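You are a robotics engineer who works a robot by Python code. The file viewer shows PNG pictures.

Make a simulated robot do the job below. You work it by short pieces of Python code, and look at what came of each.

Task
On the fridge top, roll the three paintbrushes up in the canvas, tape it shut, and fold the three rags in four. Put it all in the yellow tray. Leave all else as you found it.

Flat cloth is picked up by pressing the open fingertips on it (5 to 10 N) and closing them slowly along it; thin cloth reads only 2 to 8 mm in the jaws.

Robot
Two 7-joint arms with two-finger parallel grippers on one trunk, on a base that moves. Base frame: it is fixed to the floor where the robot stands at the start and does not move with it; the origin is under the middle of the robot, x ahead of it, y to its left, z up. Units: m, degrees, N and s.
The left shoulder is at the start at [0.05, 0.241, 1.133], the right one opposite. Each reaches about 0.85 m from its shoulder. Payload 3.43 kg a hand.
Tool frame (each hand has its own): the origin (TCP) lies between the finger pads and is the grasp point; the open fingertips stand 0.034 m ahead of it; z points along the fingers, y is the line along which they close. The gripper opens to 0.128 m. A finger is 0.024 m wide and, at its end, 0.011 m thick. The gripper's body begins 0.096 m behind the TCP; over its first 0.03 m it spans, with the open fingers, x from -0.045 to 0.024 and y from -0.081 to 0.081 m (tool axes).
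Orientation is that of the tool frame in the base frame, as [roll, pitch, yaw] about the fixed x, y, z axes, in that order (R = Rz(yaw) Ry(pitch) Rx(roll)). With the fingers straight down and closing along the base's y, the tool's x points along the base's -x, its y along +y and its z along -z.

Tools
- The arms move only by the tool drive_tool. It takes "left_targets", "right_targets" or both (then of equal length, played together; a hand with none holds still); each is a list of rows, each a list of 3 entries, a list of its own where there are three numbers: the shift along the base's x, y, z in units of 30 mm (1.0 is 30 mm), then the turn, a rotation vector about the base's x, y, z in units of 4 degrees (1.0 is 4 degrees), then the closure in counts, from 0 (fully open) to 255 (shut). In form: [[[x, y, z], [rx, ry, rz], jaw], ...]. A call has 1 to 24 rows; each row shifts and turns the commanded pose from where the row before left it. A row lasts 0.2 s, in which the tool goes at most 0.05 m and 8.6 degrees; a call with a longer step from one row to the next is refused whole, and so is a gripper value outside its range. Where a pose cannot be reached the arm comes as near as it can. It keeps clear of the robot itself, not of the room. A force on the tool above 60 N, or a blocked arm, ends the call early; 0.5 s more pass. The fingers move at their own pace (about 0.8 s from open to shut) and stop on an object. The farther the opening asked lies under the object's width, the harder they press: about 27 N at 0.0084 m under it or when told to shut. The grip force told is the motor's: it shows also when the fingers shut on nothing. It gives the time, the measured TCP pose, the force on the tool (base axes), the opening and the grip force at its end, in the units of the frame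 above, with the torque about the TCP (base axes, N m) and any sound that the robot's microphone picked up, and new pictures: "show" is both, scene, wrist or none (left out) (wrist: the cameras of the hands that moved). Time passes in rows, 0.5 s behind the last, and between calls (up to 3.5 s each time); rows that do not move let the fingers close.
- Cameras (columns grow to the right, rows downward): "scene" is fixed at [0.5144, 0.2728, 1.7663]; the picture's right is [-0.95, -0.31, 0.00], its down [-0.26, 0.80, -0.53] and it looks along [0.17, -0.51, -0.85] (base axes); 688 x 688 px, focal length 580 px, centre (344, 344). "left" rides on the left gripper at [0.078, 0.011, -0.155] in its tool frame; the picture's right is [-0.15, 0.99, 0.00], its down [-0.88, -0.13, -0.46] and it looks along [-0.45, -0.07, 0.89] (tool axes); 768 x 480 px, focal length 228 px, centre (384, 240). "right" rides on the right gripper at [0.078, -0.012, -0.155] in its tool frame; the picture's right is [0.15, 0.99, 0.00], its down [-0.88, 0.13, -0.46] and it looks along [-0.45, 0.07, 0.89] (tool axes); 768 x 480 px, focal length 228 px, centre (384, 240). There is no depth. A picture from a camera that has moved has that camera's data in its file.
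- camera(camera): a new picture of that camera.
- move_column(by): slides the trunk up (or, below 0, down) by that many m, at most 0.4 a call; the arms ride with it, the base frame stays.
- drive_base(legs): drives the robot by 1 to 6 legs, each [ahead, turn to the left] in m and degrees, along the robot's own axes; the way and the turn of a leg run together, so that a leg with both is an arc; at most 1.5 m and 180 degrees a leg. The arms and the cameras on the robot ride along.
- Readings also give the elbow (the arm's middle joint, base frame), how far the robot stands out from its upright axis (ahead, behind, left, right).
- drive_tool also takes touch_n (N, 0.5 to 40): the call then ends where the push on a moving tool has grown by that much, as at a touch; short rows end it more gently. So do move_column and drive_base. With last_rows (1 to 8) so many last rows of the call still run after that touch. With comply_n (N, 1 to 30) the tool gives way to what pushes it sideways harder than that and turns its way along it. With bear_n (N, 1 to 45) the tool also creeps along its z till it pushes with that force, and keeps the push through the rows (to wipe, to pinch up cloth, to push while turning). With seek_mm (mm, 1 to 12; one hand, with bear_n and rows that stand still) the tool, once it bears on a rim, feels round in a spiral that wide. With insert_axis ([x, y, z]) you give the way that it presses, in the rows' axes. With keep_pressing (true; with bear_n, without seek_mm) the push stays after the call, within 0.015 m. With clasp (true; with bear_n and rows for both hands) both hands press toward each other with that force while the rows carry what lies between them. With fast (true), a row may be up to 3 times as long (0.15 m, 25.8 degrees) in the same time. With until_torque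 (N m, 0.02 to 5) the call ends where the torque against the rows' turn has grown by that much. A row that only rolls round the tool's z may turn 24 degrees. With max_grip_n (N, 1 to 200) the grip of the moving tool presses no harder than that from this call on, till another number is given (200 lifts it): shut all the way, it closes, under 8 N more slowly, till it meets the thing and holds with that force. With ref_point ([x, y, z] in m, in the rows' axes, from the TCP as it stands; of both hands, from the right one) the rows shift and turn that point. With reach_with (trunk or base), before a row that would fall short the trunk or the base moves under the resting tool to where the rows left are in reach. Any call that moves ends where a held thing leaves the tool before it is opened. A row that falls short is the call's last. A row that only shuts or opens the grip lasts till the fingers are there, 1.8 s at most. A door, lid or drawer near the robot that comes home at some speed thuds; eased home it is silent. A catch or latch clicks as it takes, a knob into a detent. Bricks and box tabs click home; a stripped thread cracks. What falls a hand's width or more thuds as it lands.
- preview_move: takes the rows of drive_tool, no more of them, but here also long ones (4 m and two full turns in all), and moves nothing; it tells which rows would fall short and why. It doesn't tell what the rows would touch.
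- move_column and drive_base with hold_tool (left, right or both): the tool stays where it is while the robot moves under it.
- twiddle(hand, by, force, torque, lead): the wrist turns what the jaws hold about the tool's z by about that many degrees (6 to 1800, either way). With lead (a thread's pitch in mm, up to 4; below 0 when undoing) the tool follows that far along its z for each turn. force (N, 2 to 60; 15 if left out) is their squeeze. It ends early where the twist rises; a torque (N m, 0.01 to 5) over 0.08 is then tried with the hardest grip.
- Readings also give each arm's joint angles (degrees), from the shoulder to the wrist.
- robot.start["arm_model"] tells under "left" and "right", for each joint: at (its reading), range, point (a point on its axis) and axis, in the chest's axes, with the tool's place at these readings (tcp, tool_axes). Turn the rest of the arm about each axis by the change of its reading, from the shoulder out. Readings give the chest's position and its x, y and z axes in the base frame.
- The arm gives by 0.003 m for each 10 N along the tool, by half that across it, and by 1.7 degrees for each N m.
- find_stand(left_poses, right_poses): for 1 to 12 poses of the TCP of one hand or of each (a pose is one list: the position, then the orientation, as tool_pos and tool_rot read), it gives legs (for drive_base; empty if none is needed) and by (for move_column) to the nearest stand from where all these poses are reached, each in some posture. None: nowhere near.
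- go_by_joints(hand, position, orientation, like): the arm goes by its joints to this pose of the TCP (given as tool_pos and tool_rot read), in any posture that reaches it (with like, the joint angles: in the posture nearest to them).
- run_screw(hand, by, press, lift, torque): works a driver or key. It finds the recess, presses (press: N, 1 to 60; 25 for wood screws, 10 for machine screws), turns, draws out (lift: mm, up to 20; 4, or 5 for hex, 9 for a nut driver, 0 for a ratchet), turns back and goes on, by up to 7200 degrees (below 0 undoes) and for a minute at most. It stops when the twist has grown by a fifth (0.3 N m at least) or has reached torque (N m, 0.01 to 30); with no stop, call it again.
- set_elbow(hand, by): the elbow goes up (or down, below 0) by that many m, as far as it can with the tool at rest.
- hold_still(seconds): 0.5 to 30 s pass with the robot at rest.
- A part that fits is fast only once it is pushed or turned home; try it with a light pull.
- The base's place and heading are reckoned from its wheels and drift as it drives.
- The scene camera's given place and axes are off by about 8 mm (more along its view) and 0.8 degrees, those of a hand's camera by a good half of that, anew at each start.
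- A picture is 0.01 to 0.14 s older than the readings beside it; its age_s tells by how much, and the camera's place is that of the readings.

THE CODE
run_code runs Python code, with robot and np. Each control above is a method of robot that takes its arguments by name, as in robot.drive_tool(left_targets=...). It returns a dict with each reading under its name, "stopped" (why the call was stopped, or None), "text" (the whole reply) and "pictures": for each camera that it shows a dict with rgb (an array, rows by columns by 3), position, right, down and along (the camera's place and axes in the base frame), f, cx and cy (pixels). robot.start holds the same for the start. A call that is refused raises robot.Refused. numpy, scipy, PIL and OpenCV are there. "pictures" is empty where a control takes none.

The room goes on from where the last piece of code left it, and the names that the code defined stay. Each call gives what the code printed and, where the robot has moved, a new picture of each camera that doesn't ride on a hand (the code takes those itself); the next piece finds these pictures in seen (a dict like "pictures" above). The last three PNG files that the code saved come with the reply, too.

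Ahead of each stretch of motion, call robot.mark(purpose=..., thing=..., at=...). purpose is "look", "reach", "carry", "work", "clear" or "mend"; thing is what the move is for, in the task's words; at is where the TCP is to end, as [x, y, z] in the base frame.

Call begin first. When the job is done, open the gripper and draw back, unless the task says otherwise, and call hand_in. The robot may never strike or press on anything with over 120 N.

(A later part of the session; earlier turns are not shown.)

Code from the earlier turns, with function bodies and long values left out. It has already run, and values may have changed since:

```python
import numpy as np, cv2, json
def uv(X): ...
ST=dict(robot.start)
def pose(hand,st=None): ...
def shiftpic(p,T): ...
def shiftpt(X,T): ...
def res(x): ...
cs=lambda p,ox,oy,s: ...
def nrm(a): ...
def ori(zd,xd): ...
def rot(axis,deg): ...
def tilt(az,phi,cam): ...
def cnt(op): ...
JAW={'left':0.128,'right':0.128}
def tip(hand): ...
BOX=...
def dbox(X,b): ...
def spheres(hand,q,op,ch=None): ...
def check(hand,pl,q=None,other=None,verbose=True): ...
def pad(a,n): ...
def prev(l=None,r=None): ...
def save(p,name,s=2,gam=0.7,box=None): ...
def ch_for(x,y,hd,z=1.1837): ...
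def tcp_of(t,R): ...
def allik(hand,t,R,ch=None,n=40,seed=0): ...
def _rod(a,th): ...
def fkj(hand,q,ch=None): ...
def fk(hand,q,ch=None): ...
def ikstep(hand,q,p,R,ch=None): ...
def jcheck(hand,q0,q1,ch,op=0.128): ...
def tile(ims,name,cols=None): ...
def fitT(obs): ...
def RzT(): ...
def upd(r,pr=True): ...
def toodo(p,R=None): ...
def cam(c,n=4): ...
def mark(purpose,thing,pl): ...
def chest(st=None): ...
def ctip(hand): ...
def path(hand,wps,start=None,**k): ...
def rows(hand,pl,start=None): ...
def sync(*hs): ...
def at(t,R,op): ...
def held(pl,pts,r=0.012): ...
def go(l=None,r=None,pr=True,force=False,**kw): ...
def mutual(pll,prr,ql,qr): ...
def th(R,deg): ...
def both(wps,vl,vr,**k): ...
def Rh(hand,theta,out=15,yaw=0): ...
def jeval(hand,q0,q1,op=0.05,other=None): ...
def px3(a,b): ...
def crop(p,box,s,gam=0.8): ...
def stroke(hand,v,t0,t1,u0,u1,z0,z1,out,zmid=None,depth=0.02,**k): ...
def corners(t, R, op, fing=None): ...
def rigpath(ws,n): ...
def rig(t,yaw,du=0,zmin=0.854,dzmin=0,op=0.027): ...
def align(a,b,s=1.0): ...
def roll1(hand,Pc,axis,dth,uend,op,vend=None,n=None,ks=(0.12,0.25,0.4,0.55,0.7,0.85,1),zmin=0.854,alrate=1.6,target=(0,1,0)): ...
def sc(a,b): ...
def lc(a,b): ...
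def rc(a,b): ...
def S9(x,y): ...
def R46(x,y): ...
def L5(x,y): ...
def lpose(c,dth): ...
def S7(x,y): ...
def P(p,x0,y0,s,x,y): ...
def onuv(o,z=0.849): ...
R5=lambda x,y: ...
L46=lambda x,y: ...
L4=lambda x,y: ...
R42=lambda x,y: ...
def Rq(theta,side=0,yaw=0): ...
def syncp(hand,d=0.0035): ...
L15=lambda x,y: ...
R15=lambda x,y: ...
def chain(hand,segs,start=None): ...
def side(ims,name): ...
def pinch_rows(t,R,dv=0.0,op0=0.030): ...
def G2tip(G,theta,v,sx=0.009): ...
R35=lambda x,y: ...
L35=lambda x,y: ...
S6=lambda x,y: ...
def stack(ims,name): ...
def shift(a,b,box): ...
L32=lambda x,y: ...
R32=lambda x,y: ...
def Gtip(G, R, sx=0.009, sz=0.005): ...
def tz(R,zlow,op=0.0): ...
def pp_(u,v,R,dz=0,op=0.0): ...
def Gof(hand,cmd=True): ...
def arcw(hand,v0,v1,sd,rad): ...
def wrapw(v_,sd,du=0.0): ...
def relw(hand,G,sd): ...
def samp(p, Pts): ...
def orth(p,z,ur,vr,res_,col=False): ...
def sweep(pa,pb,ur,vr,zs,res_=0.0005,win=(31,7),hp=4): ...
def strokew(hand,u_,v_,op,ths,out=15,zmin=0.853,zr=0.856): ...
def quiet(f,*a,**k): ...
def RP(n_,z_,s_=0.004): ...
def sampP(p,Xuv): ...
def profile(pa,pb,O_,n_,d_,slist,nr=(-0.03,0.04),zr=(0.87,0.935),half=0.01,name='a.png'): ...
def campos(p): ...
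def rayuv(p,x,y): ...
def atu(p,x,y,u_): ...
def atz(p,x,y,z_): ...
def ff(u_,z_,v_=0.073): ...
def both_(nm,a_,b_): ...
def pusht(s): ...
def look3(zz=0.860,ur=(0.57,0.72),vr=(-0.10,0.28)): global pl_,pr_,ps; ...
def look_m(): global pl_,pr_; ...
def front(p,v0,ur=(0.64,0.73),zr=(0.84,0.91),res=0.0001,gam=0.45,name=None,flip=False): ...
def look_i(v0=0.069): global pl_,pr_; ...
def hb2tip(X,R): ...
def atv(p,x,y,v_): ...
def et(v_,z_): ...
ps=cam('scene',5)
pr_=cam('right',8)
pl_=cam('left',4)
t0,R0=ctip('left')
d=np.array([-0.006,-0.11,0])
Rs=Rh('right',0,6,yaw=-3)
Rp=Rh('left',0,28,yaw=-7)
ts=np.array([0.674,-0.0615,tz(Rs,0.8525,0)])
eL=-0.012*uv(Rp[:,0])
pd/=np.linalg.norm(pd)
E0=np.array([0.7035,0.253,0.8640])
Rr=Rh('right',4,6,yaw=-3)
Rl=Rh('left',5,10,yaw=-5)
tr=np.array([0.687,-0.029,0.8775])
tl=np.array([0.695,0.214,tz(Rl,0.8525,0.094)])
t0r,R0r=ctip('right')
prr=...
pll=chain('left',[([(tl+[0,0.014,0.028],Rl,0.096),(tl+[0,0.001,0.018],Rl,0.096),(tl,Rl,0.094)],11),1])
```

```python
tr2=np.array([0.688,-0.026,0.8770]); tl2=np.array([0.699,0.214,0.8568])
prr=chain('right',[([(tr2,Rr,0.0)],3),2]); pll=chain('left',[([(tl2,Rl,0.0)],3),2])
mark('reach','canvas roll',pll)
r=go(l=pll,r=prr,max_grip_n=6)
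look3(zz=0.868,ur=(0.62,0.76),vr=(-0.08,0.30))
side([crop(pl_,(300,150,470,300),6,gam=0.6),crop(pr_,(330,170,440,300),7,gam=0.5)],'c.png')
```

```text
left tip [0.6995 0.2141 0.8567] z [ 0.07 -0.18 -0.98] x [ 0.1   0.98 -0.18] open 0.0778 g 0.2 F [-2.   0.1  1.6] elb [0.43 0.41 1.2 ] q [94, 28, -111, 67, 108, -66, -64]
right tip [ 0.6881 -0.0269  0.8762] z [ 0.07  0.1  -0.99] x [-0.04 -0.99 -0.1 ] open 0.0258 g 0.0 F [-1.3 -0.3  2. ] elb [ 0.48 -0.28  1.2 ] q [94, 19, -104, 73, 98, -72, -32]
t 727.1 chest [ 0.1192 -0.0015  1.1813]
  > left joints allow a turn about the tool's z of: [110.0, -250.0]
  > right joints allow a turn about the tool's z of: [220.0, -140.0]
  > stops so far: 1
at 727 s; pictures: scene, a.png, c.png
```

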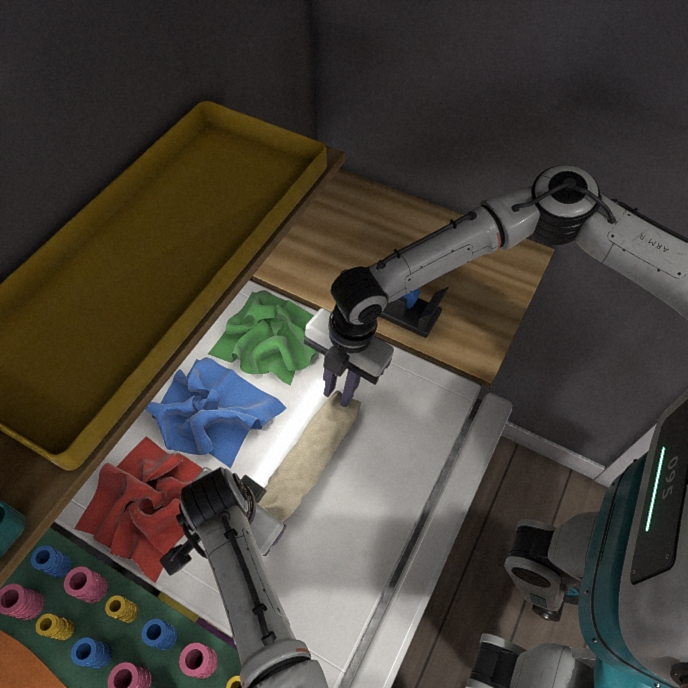

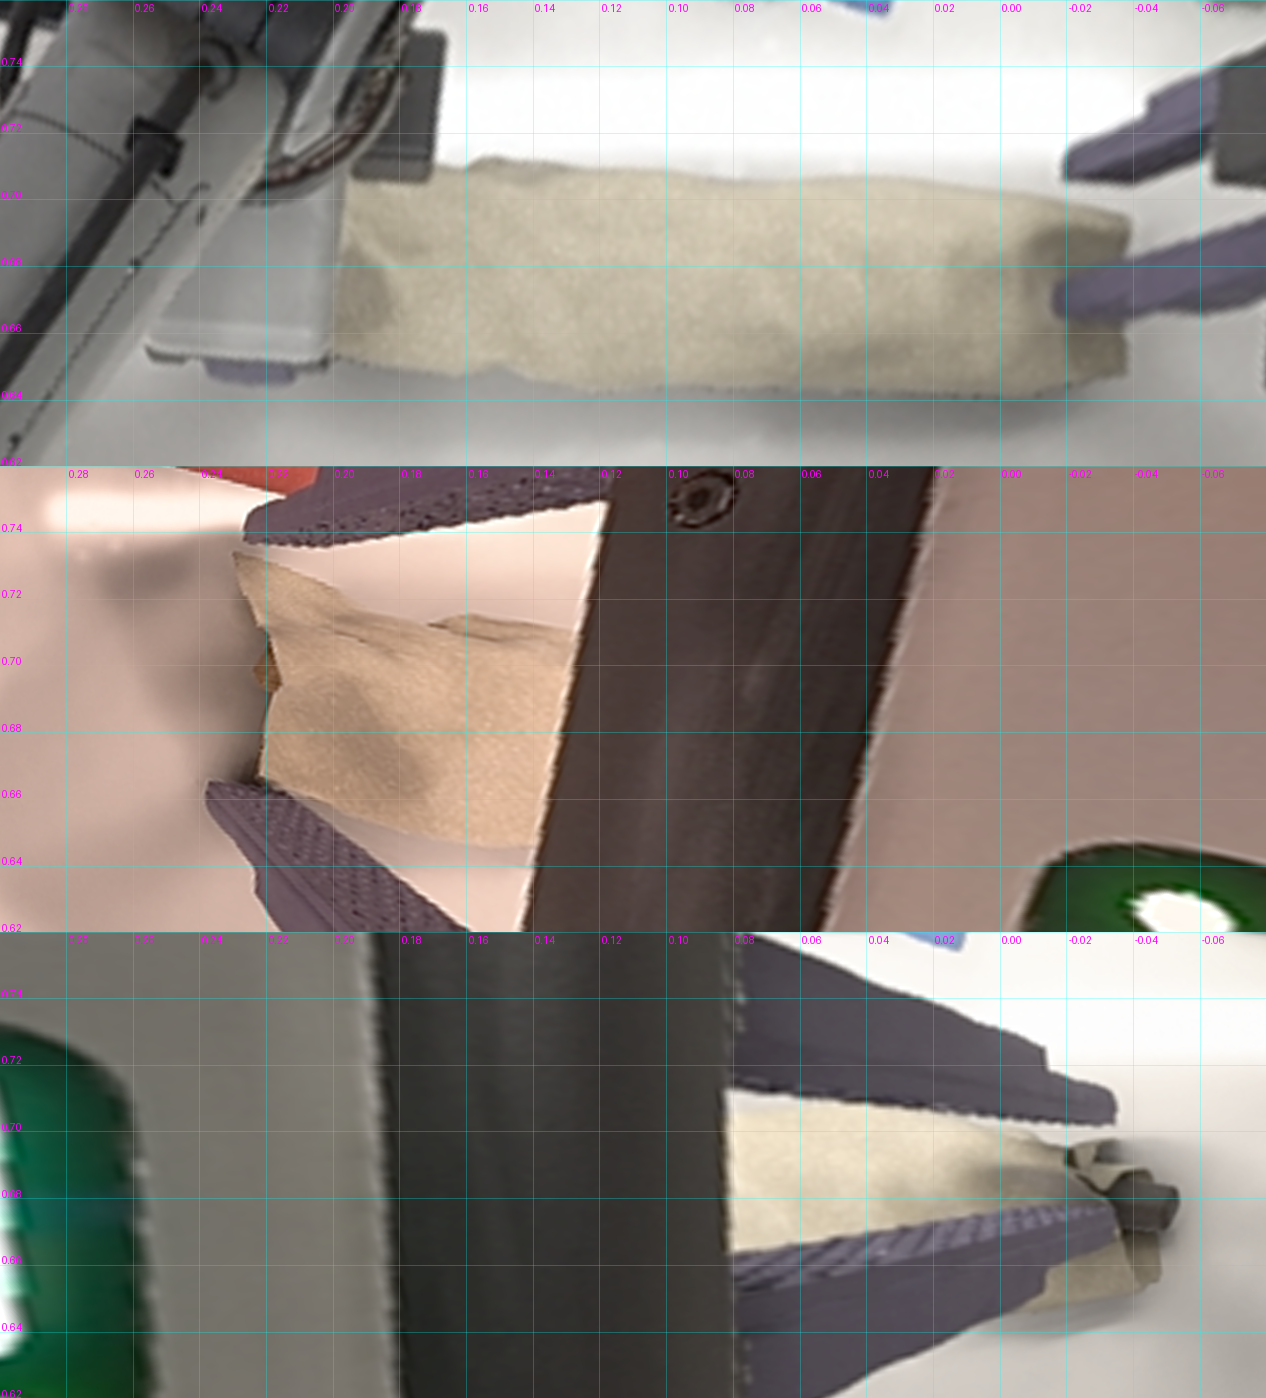

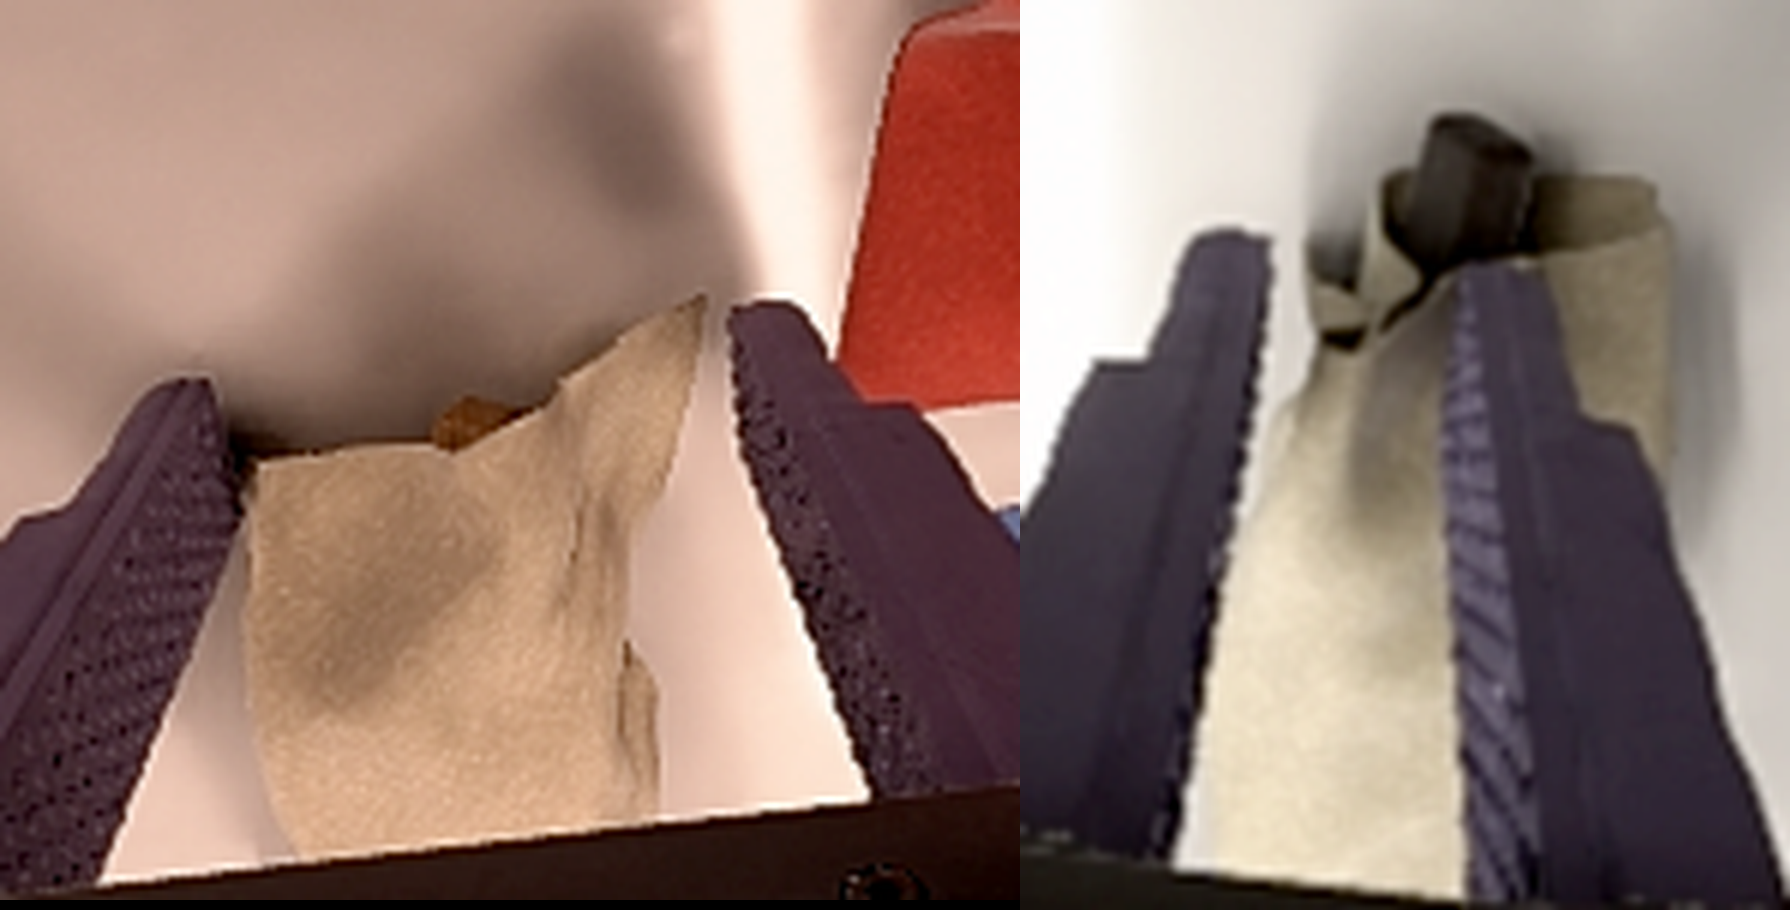

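```python
r=upd(robot.hold_still(seconds=2.0))
look3(zz=0.868,ur=(0.62,0.76),vr=(-0.08,0.30))
side([crop(pl_,(300,150,470,300),6,gam=0.6),crop(pr_,(330,170,440,300),7,gam=0.5)],'c.png')
```

```text
left tip [0.6995 0.2142 0.8567] z [ 0.07 -0.18 -0.98] x [ 0.1   0.98 -0.18] open 0.03 g 0.0 F [-2.   0.1  1.5] elb [0.43 0.41 1.2 ] q [94, 28, -110, 67, 108, -66, -64]
right tip [ 0.688  -0.0267  0.8763] z [ 0.07  0.1  -0.99] x [-0.04 -0.99 -0.1 ] open 0.005 g 6.4 F [-1.3 -0.2  1.9] elb [ 0.48 -0.28  1.2 ] q [94, 19, -104, 73, 98, -72, -32]
t 730.3 chest [ 0.1193 -0.0015  1.1813]
  > stops so far: 1
at 730 s; pictures: scene, a.png, c.png
```

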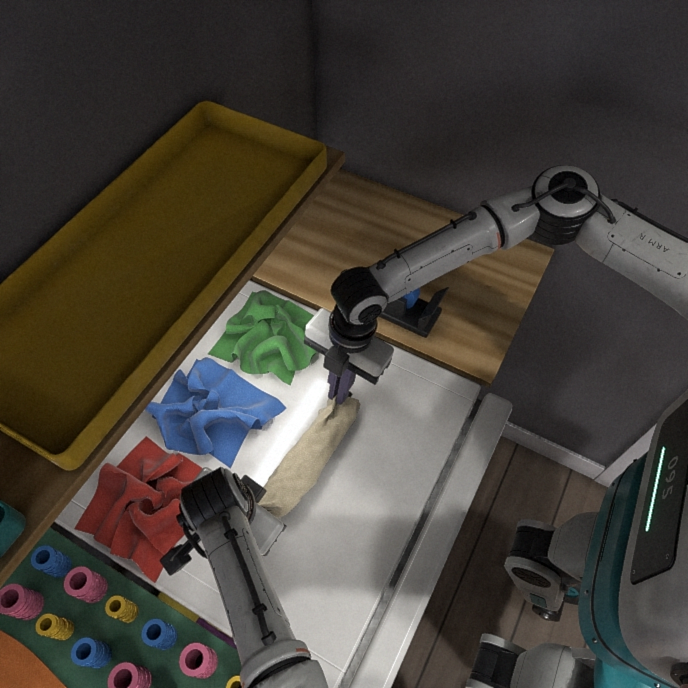

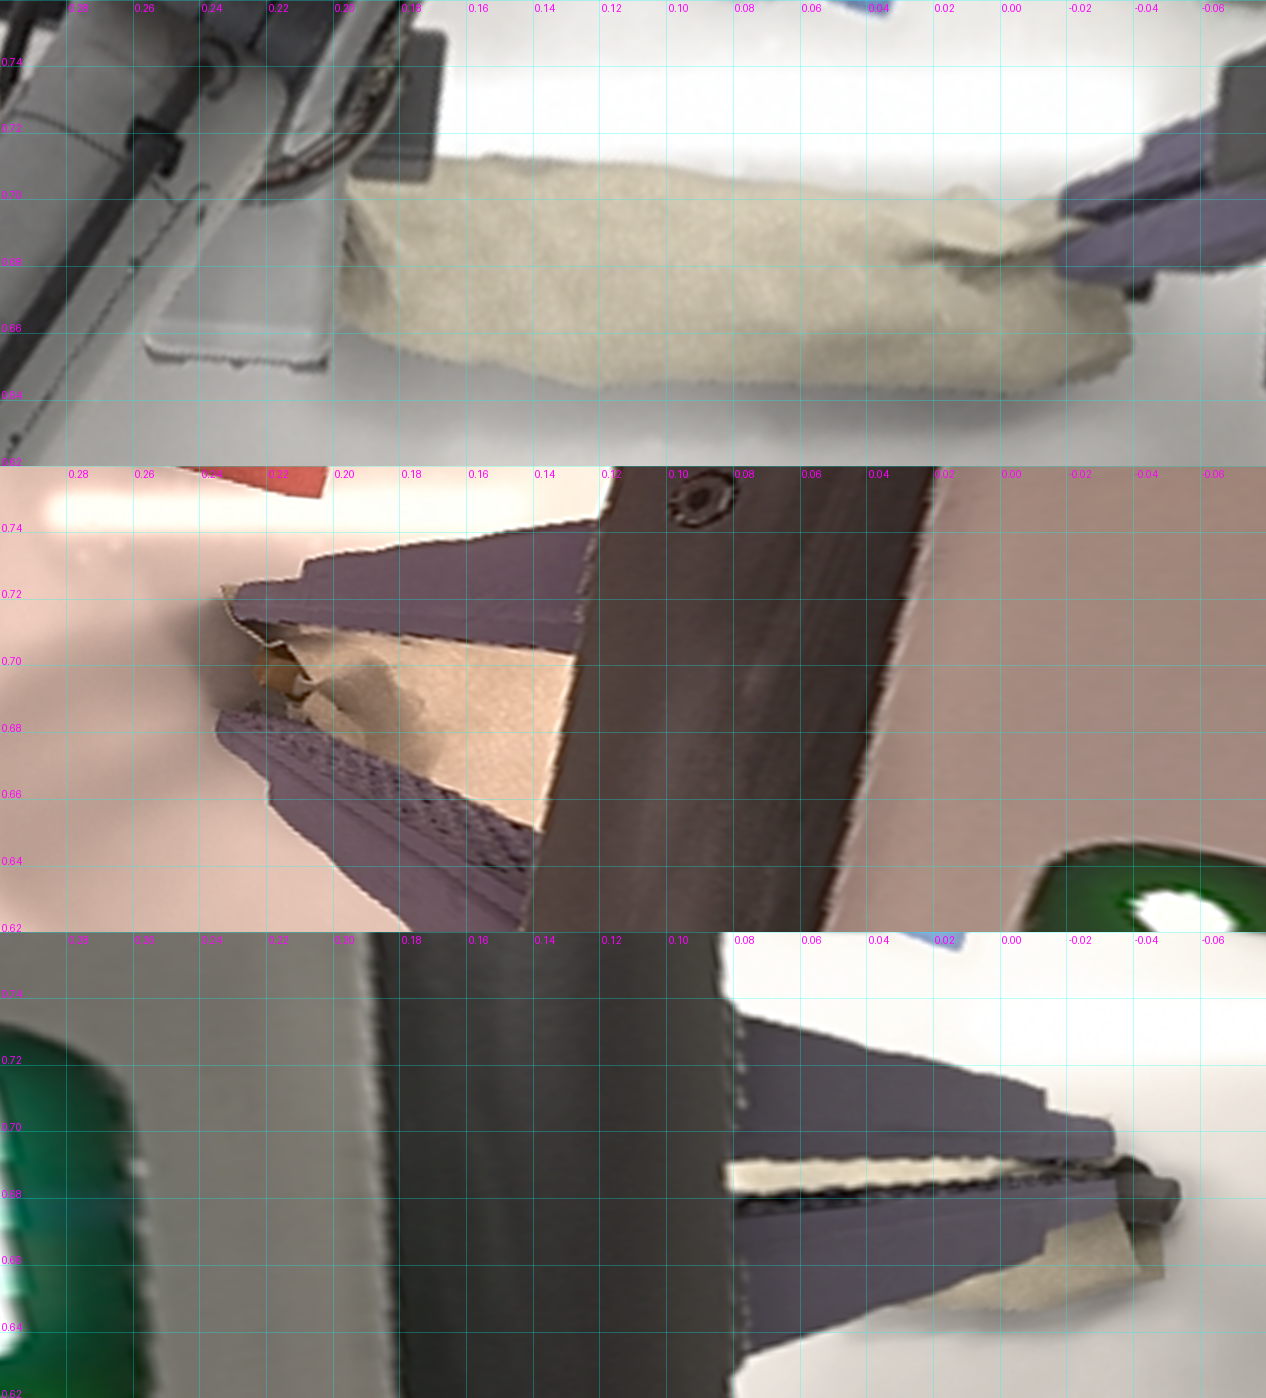

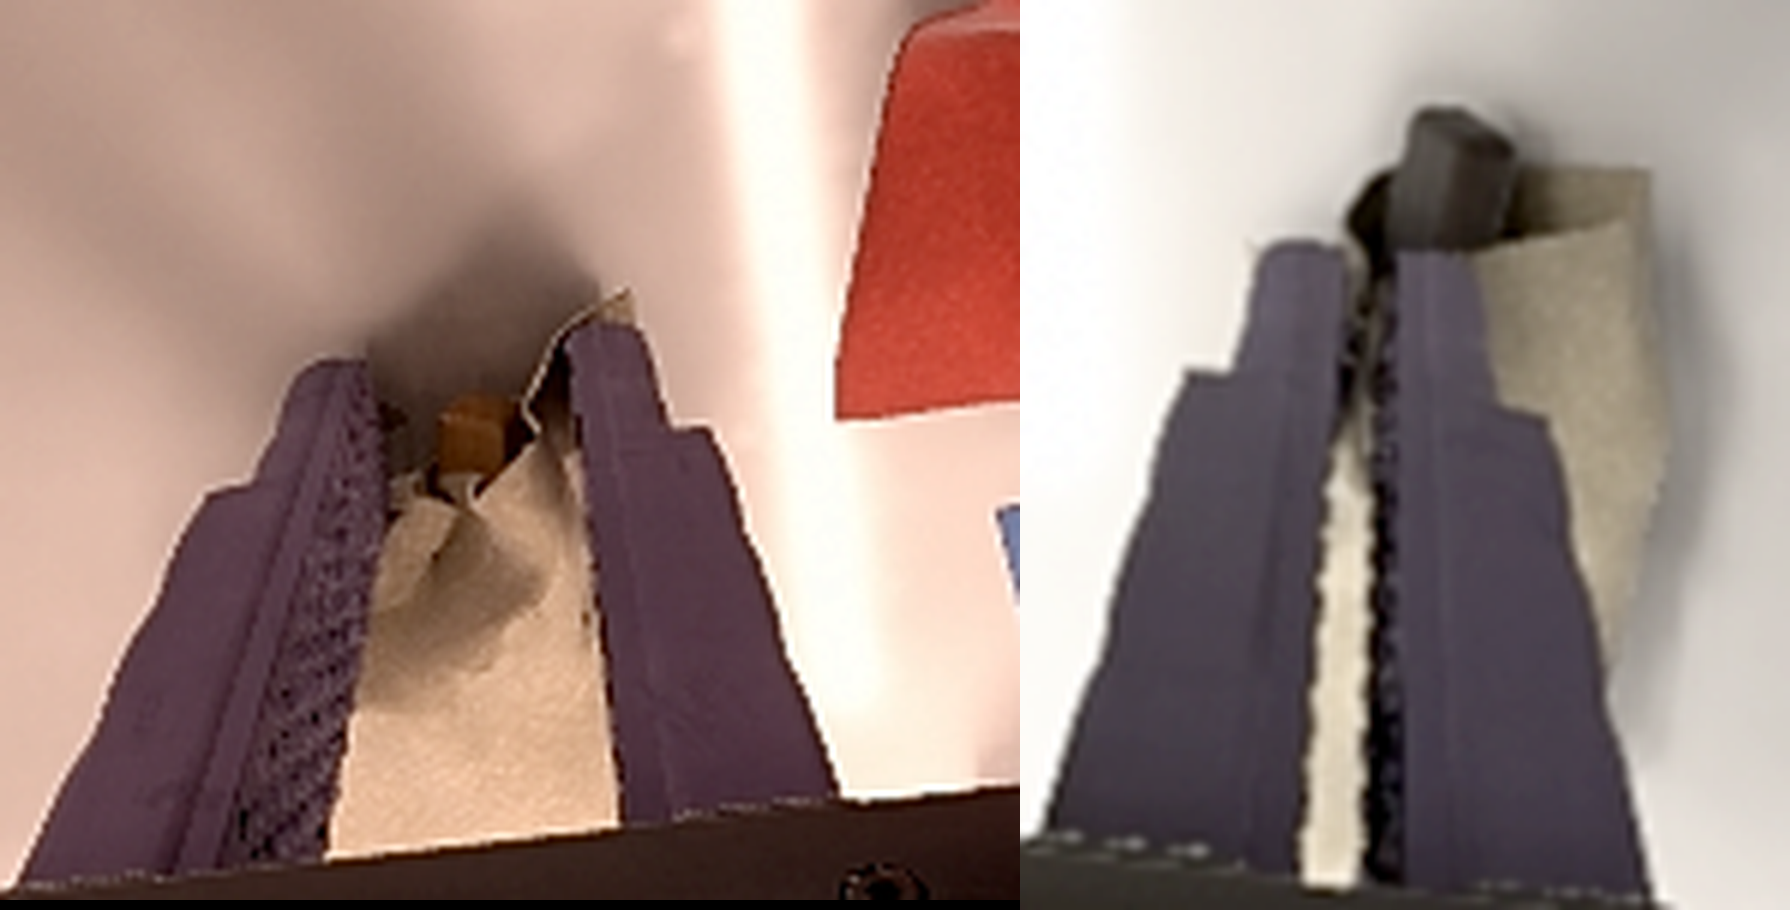

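```python
r=upd(robot.hold_still(seconds=1.0))
f1=crop(cam('left',3),(320,170,450,300),5,gam=0.6)
if ST['left_grasp_force']>3 and ST['left_opening']>0.002:
    t_=tip('left')[0]+[0,0,0.045]
    robot.mark(purpose='carry',thing='canvas roll',at=[round(float(x),4) for x in toodo(pose('left')[0]+np.array([0,0,0.045]))])
    print(ST['trunk travel left (down, up)'])
    r=upd(robot.move_column(by=0.043)); sync()
look3(zz=0.91,ur=(0.62,0.76),vr=(-0.08,0.30))
side([f1,crop(pl_,(320,170,450,300),5,gam=0.6),crop(pr_,(330,150,440,300),5,gam=0.5)],'c.png'); crop(ps,(225,370,380,560),6).save('b.png')
```

```text
left tip [0.6995 0.2141 0.8568] z [ 0.07 -0.18 -0.98] x [ 0.1   0.98 -0.18] open 0.0158 g 0.7 F [-1.9 -0.1  1.7] elb [0.43 0.41 1.2 ] q [94, 28, -110, 67, 108, -66, -64]
right tip [ 0.688  -0.0267  0.8763] z [ 0.07  0.1  -0.99] x [-0.04 -0.99 -0.1 ] open 0.005 g 6.7 F [-1.2 -0.3  1.9] elb [ 0.48 -0.28  1.2 ] q [94, 19, -104, 73, 98, -72, -32]
t 731.3 chest [ 0.1193 -0.0015  1.1813]
  > stops so far: 1
at 731 s; pictures: scene, a.png, c.png, b.png
```

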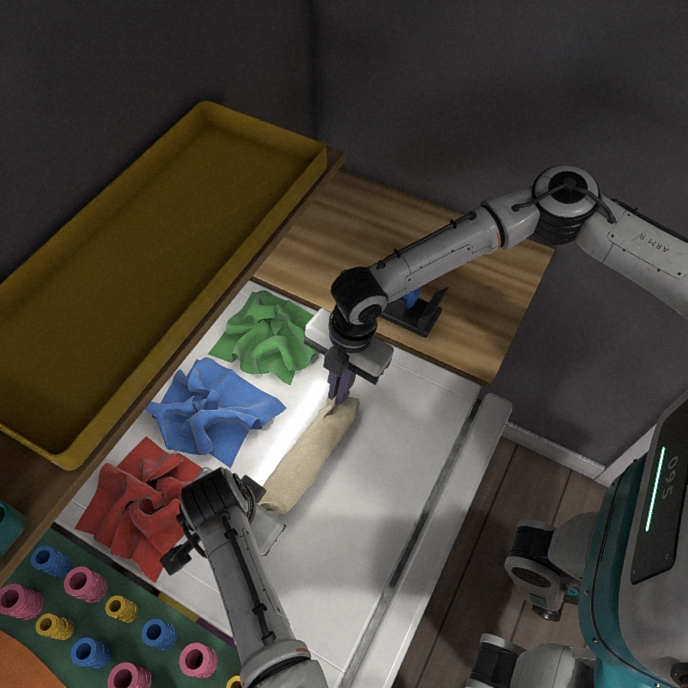

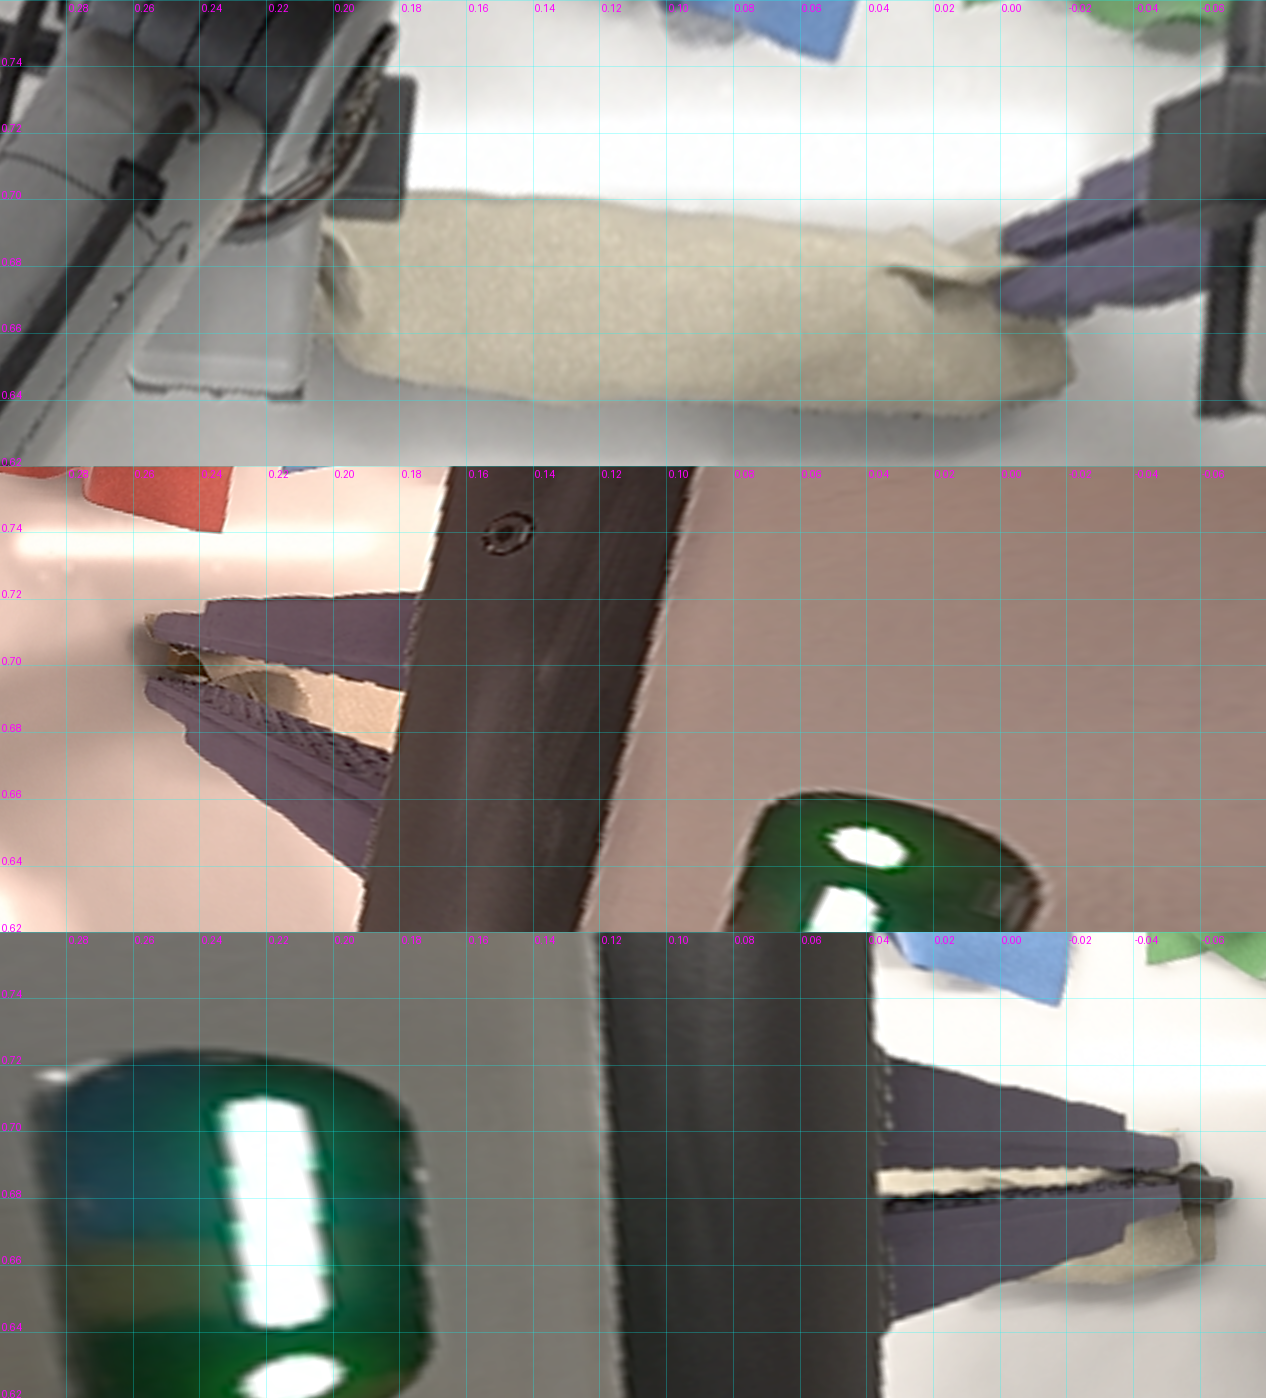

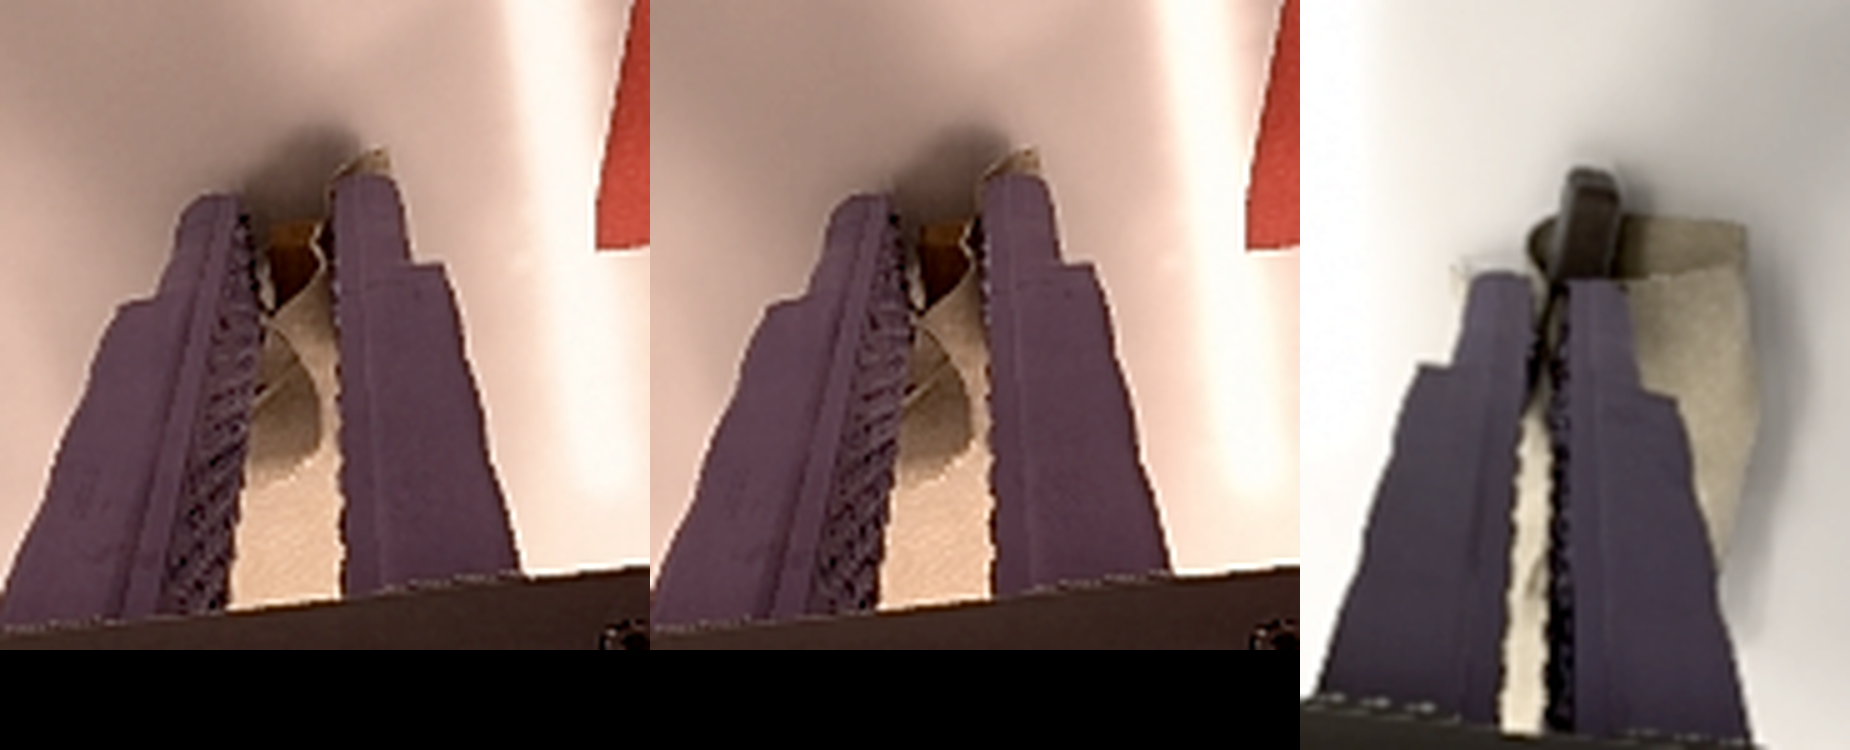

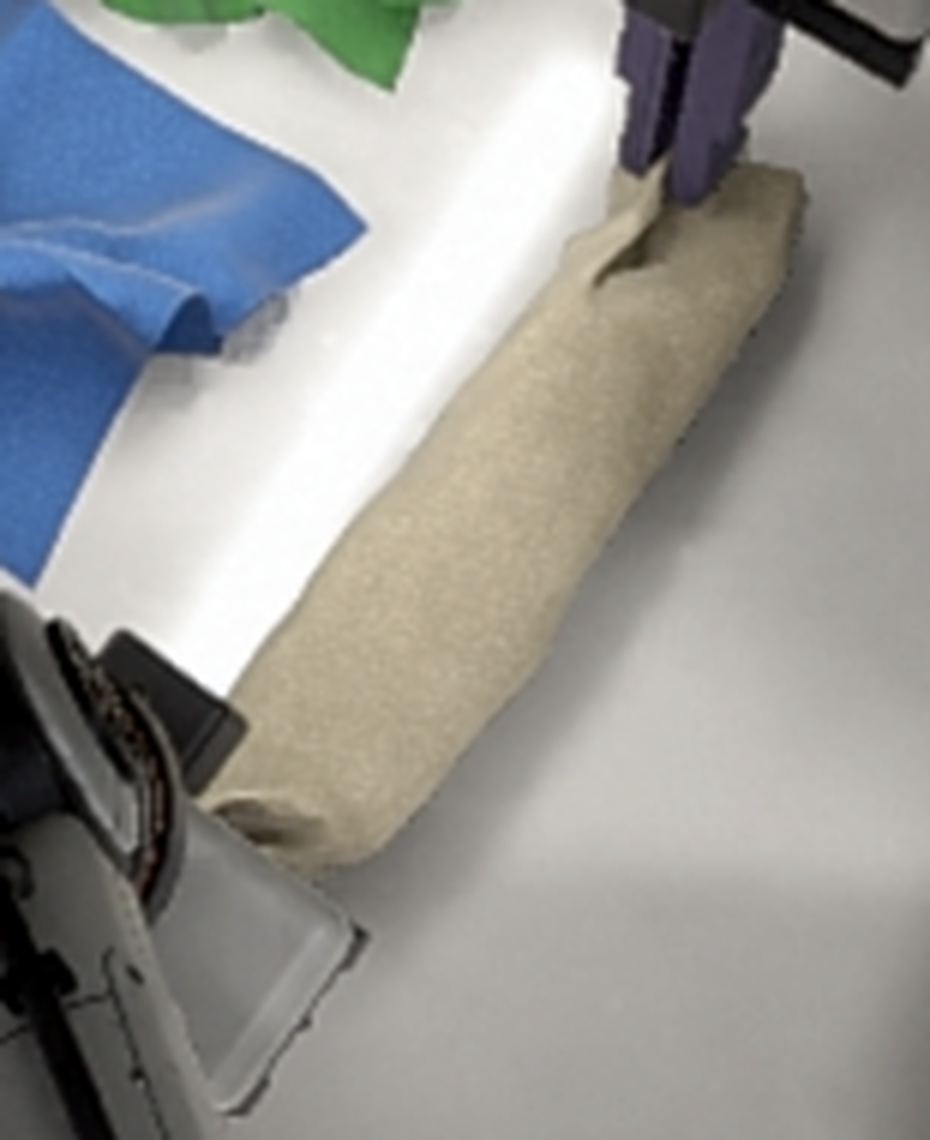

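```python
r=upd(robot.hold_still(seconds=0.5))
f1=crop(cam('left',3),(320,170,450,300),5,gam=0.6)
if ST['left_grasp_force']>3 and ST['left_opening']>0.002:
    robot.mark(purpose='carry',thing='canvas roll',at=[round(float(x),4) for x in toodo(pose('left')[0]+np.array([0,0,0.043]))])
    print(ST['trunk travel left (down, up)'])
    r=upd(robot.move_column(by=0.043)); sync()
look3(zz=0.90,ur=(0.62,0.76),vr=(-0.08,0.30))
side([f1,crop(pl_,(320,170,450,300),5,gam=0.6),crop(pr_,(330,150,440,300),5,gam=0.5)],'c.png'); crop(ps,(225,370,380,560),6).save('b.png')
```

```text
left tip [0.6994 0.2141 0.8568] z [ 0.07 -0.18 -0.98] x [ 0.11  0.98 -0.18] open 0.0144 g 3.9 F [-2.2  0.1  1.8] elb [0.43 0.41 1.2 ] q [94, 28, -110, 67, 108, -66, -64]
right tip [ 0.688  -0.0267  0.8763] z [ 0.07  0.1  -0.99] x [-0.04 -0.99 -0.1 ] open 0.005 g 6.5 F [-1.2 -0.3  1.9] elb [ 0.48 -0.28  1.2 ] q [94, 19, -104, 73, 98, -72, -32]
t 731.9 chest [ 0.1193 -0.0015  1.1813]
  > stops so far: 1
[-0.353, 0.049]
left tip [0.6989 0.2139 0.899 ] z [ 0.07 -0.18 -0.98] x [ 0.11  0.98 -0.18] open 0.0138 g 7.5 F [-0.9  0.   0. ] elb [0.43 0.41 1.24] q [95, 28, -112, 67, 109, -65, -64]
right tip [ 0.6881 -0.0265  0.9187] z [ 0.07  0.1  -0.99] x [-0.04 -0.99 -0.1 ] open 0.005 g 6.3 F [-1.4 -1.4  0.6] elb [ 0.48 -0.28  1.24] q [95, 19, -105, 72, 99, -71, -32]
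t 733.2 chest [ 0.1191 -0.0015  1.224 ]
  > stops so far: 1
at 733 s; pictures: scene, a.png, c.png, b.png
```

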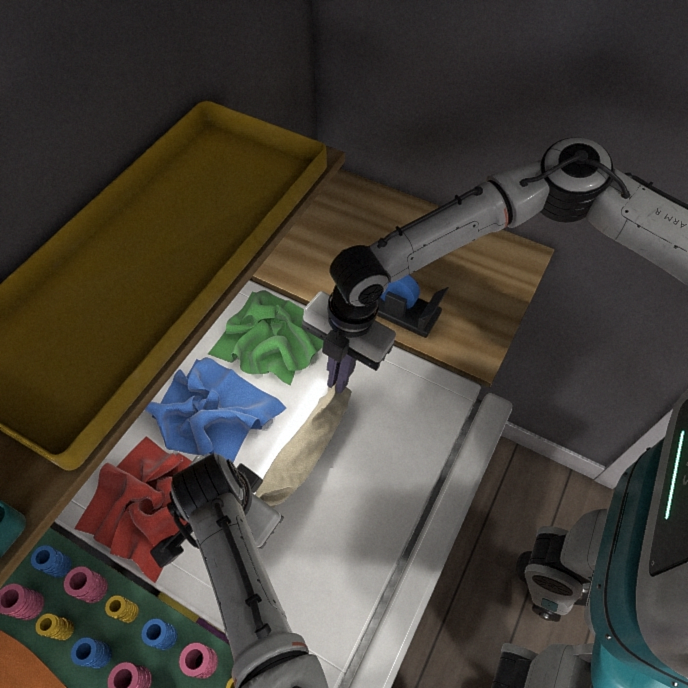

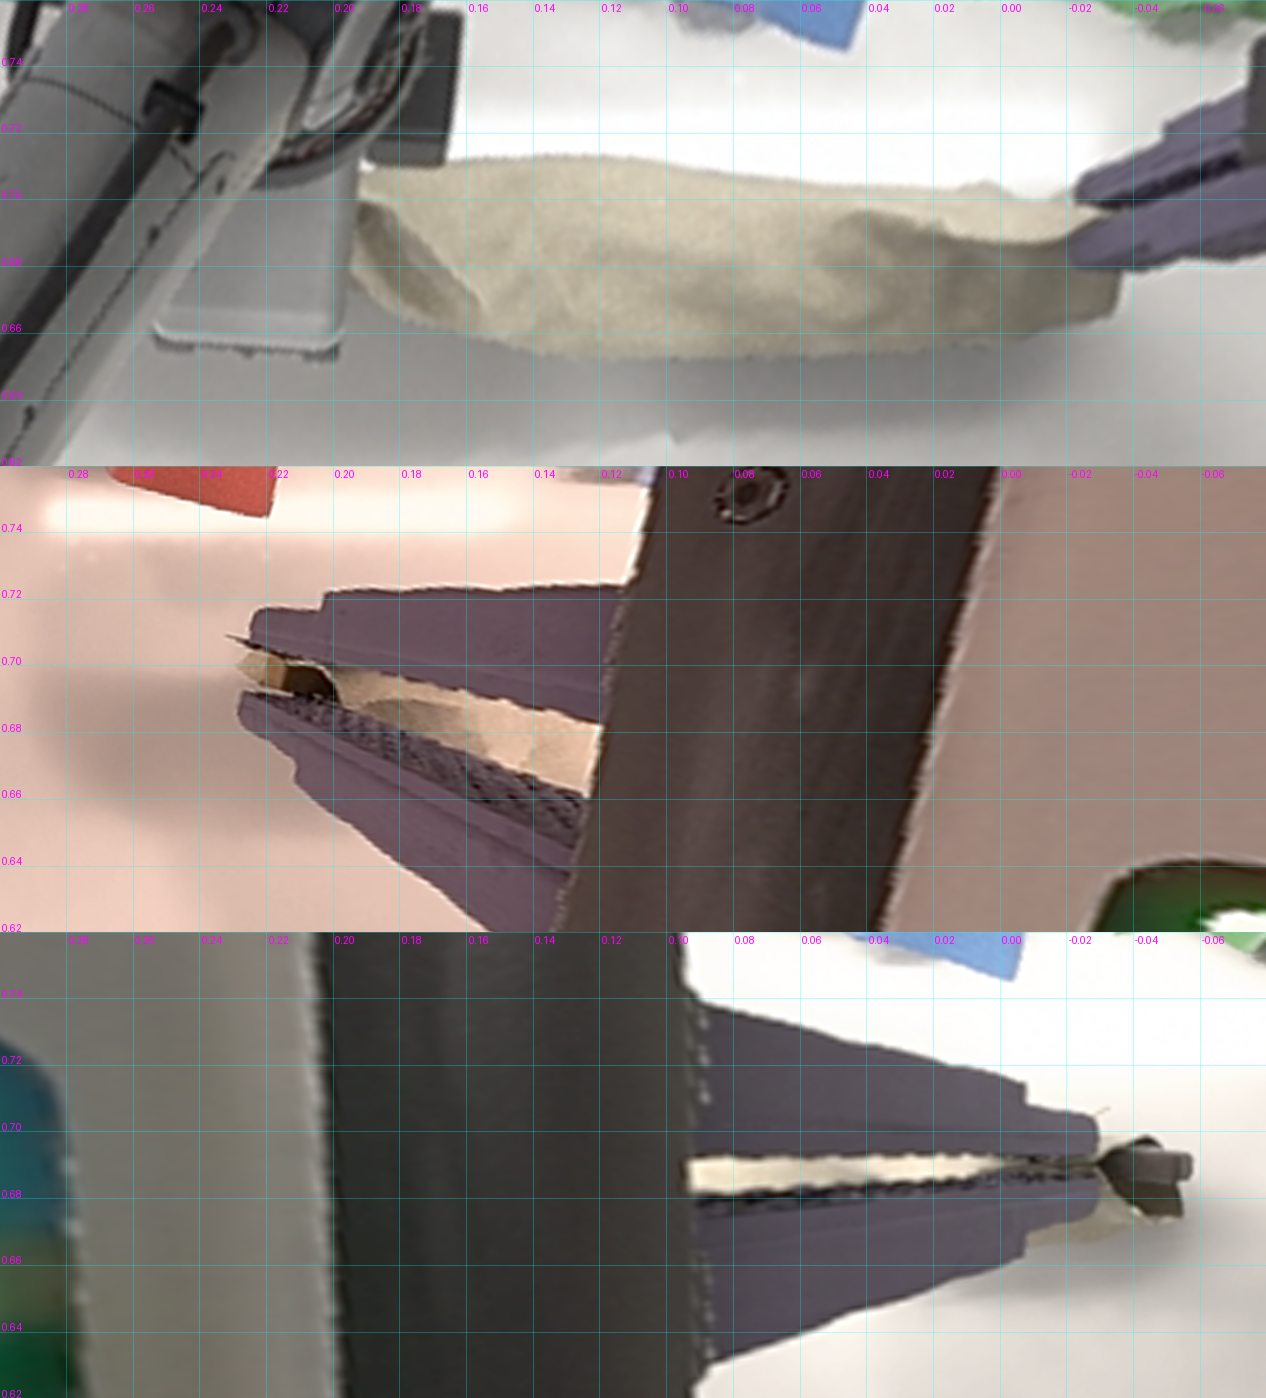

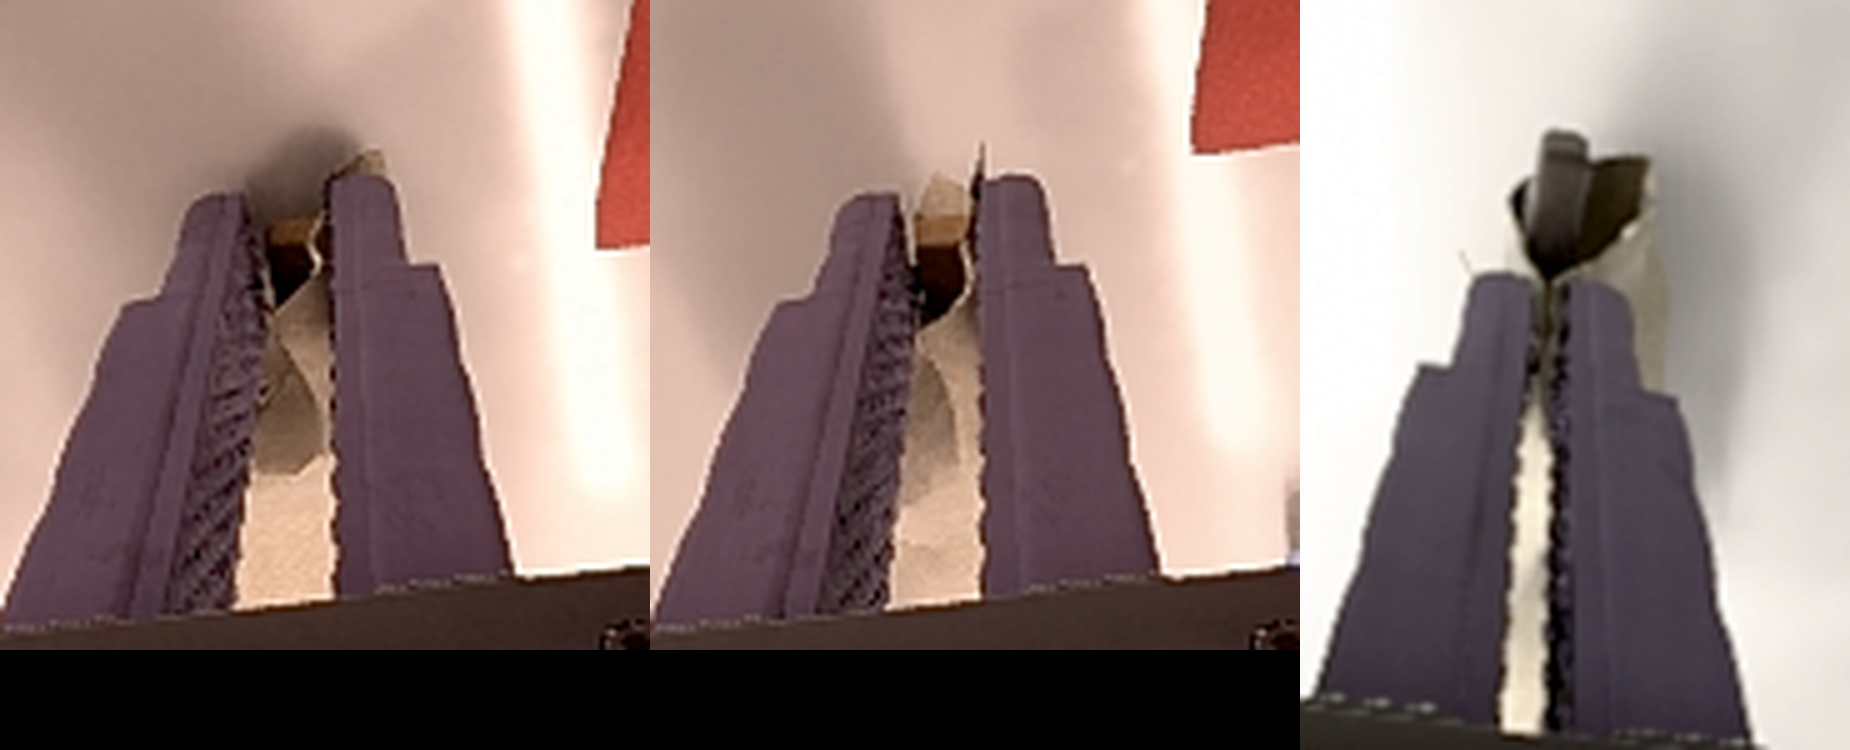

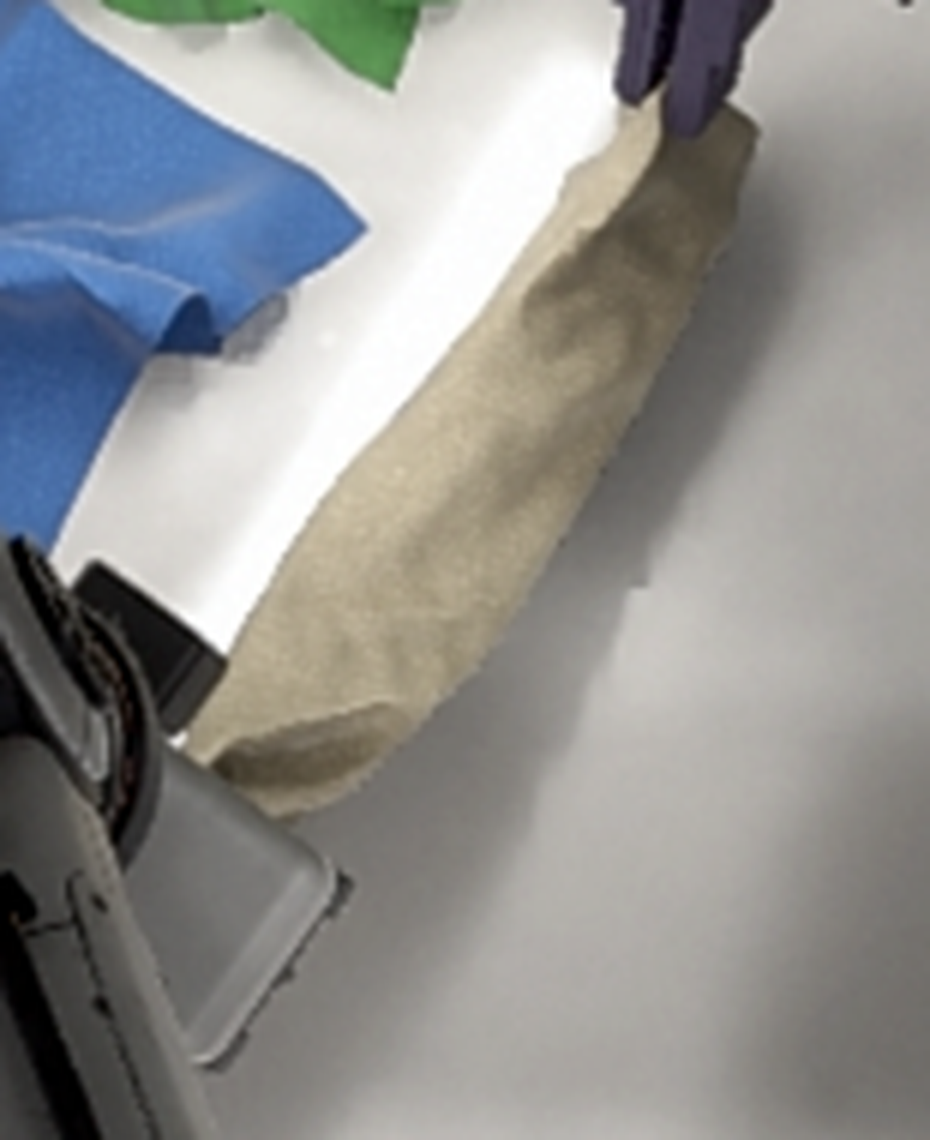

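```python
BOX.pop('roll',None)
def both(Lt,thl,thr,off,yl=0,yr=0,ol=12,orr=8):
    Lt=np.array(Lt); return (Lt,Rh('left',thl,ol,yaw=yl),0.0),(Lt-np.array(off),Rh('right',thr,orr,yaw=yr),0.0)
wp=[both((0.678,0.195,1.00),12,10,(0.009,0.240,-0.024),-4,-2,11,7),both((0.682,0.125,1.17),30,24,(0.006,0.2395,-0.027),-2,-1),both((0.73,0.078,1.272),42,32,(0.004,0.2395,-0.028)),both((0.82,0.066,1.277),44,33,(0.004,0.2395,-0.028)),both((0.872,0.066,1.250),44,34,(0.004,0.2395,-0.028))]
# one common timing for both hands
def copath(wl,wr,n):
    from scipy.interpolate import PchipInterpolator as PC
    from scipy.spatial.transform import Rotation as Ro, Slerp
    sl=[(*ctip('left'),JAW['left'])]+list(wl); sr=[(*ctip('right'),JAW['right'])]+list(wr)
    return sl,sr
print(JAW)
```

```text
{'left': 0.0, 'right': 0.0}
at 733 s; pictures: none, as the robot has not moved
```

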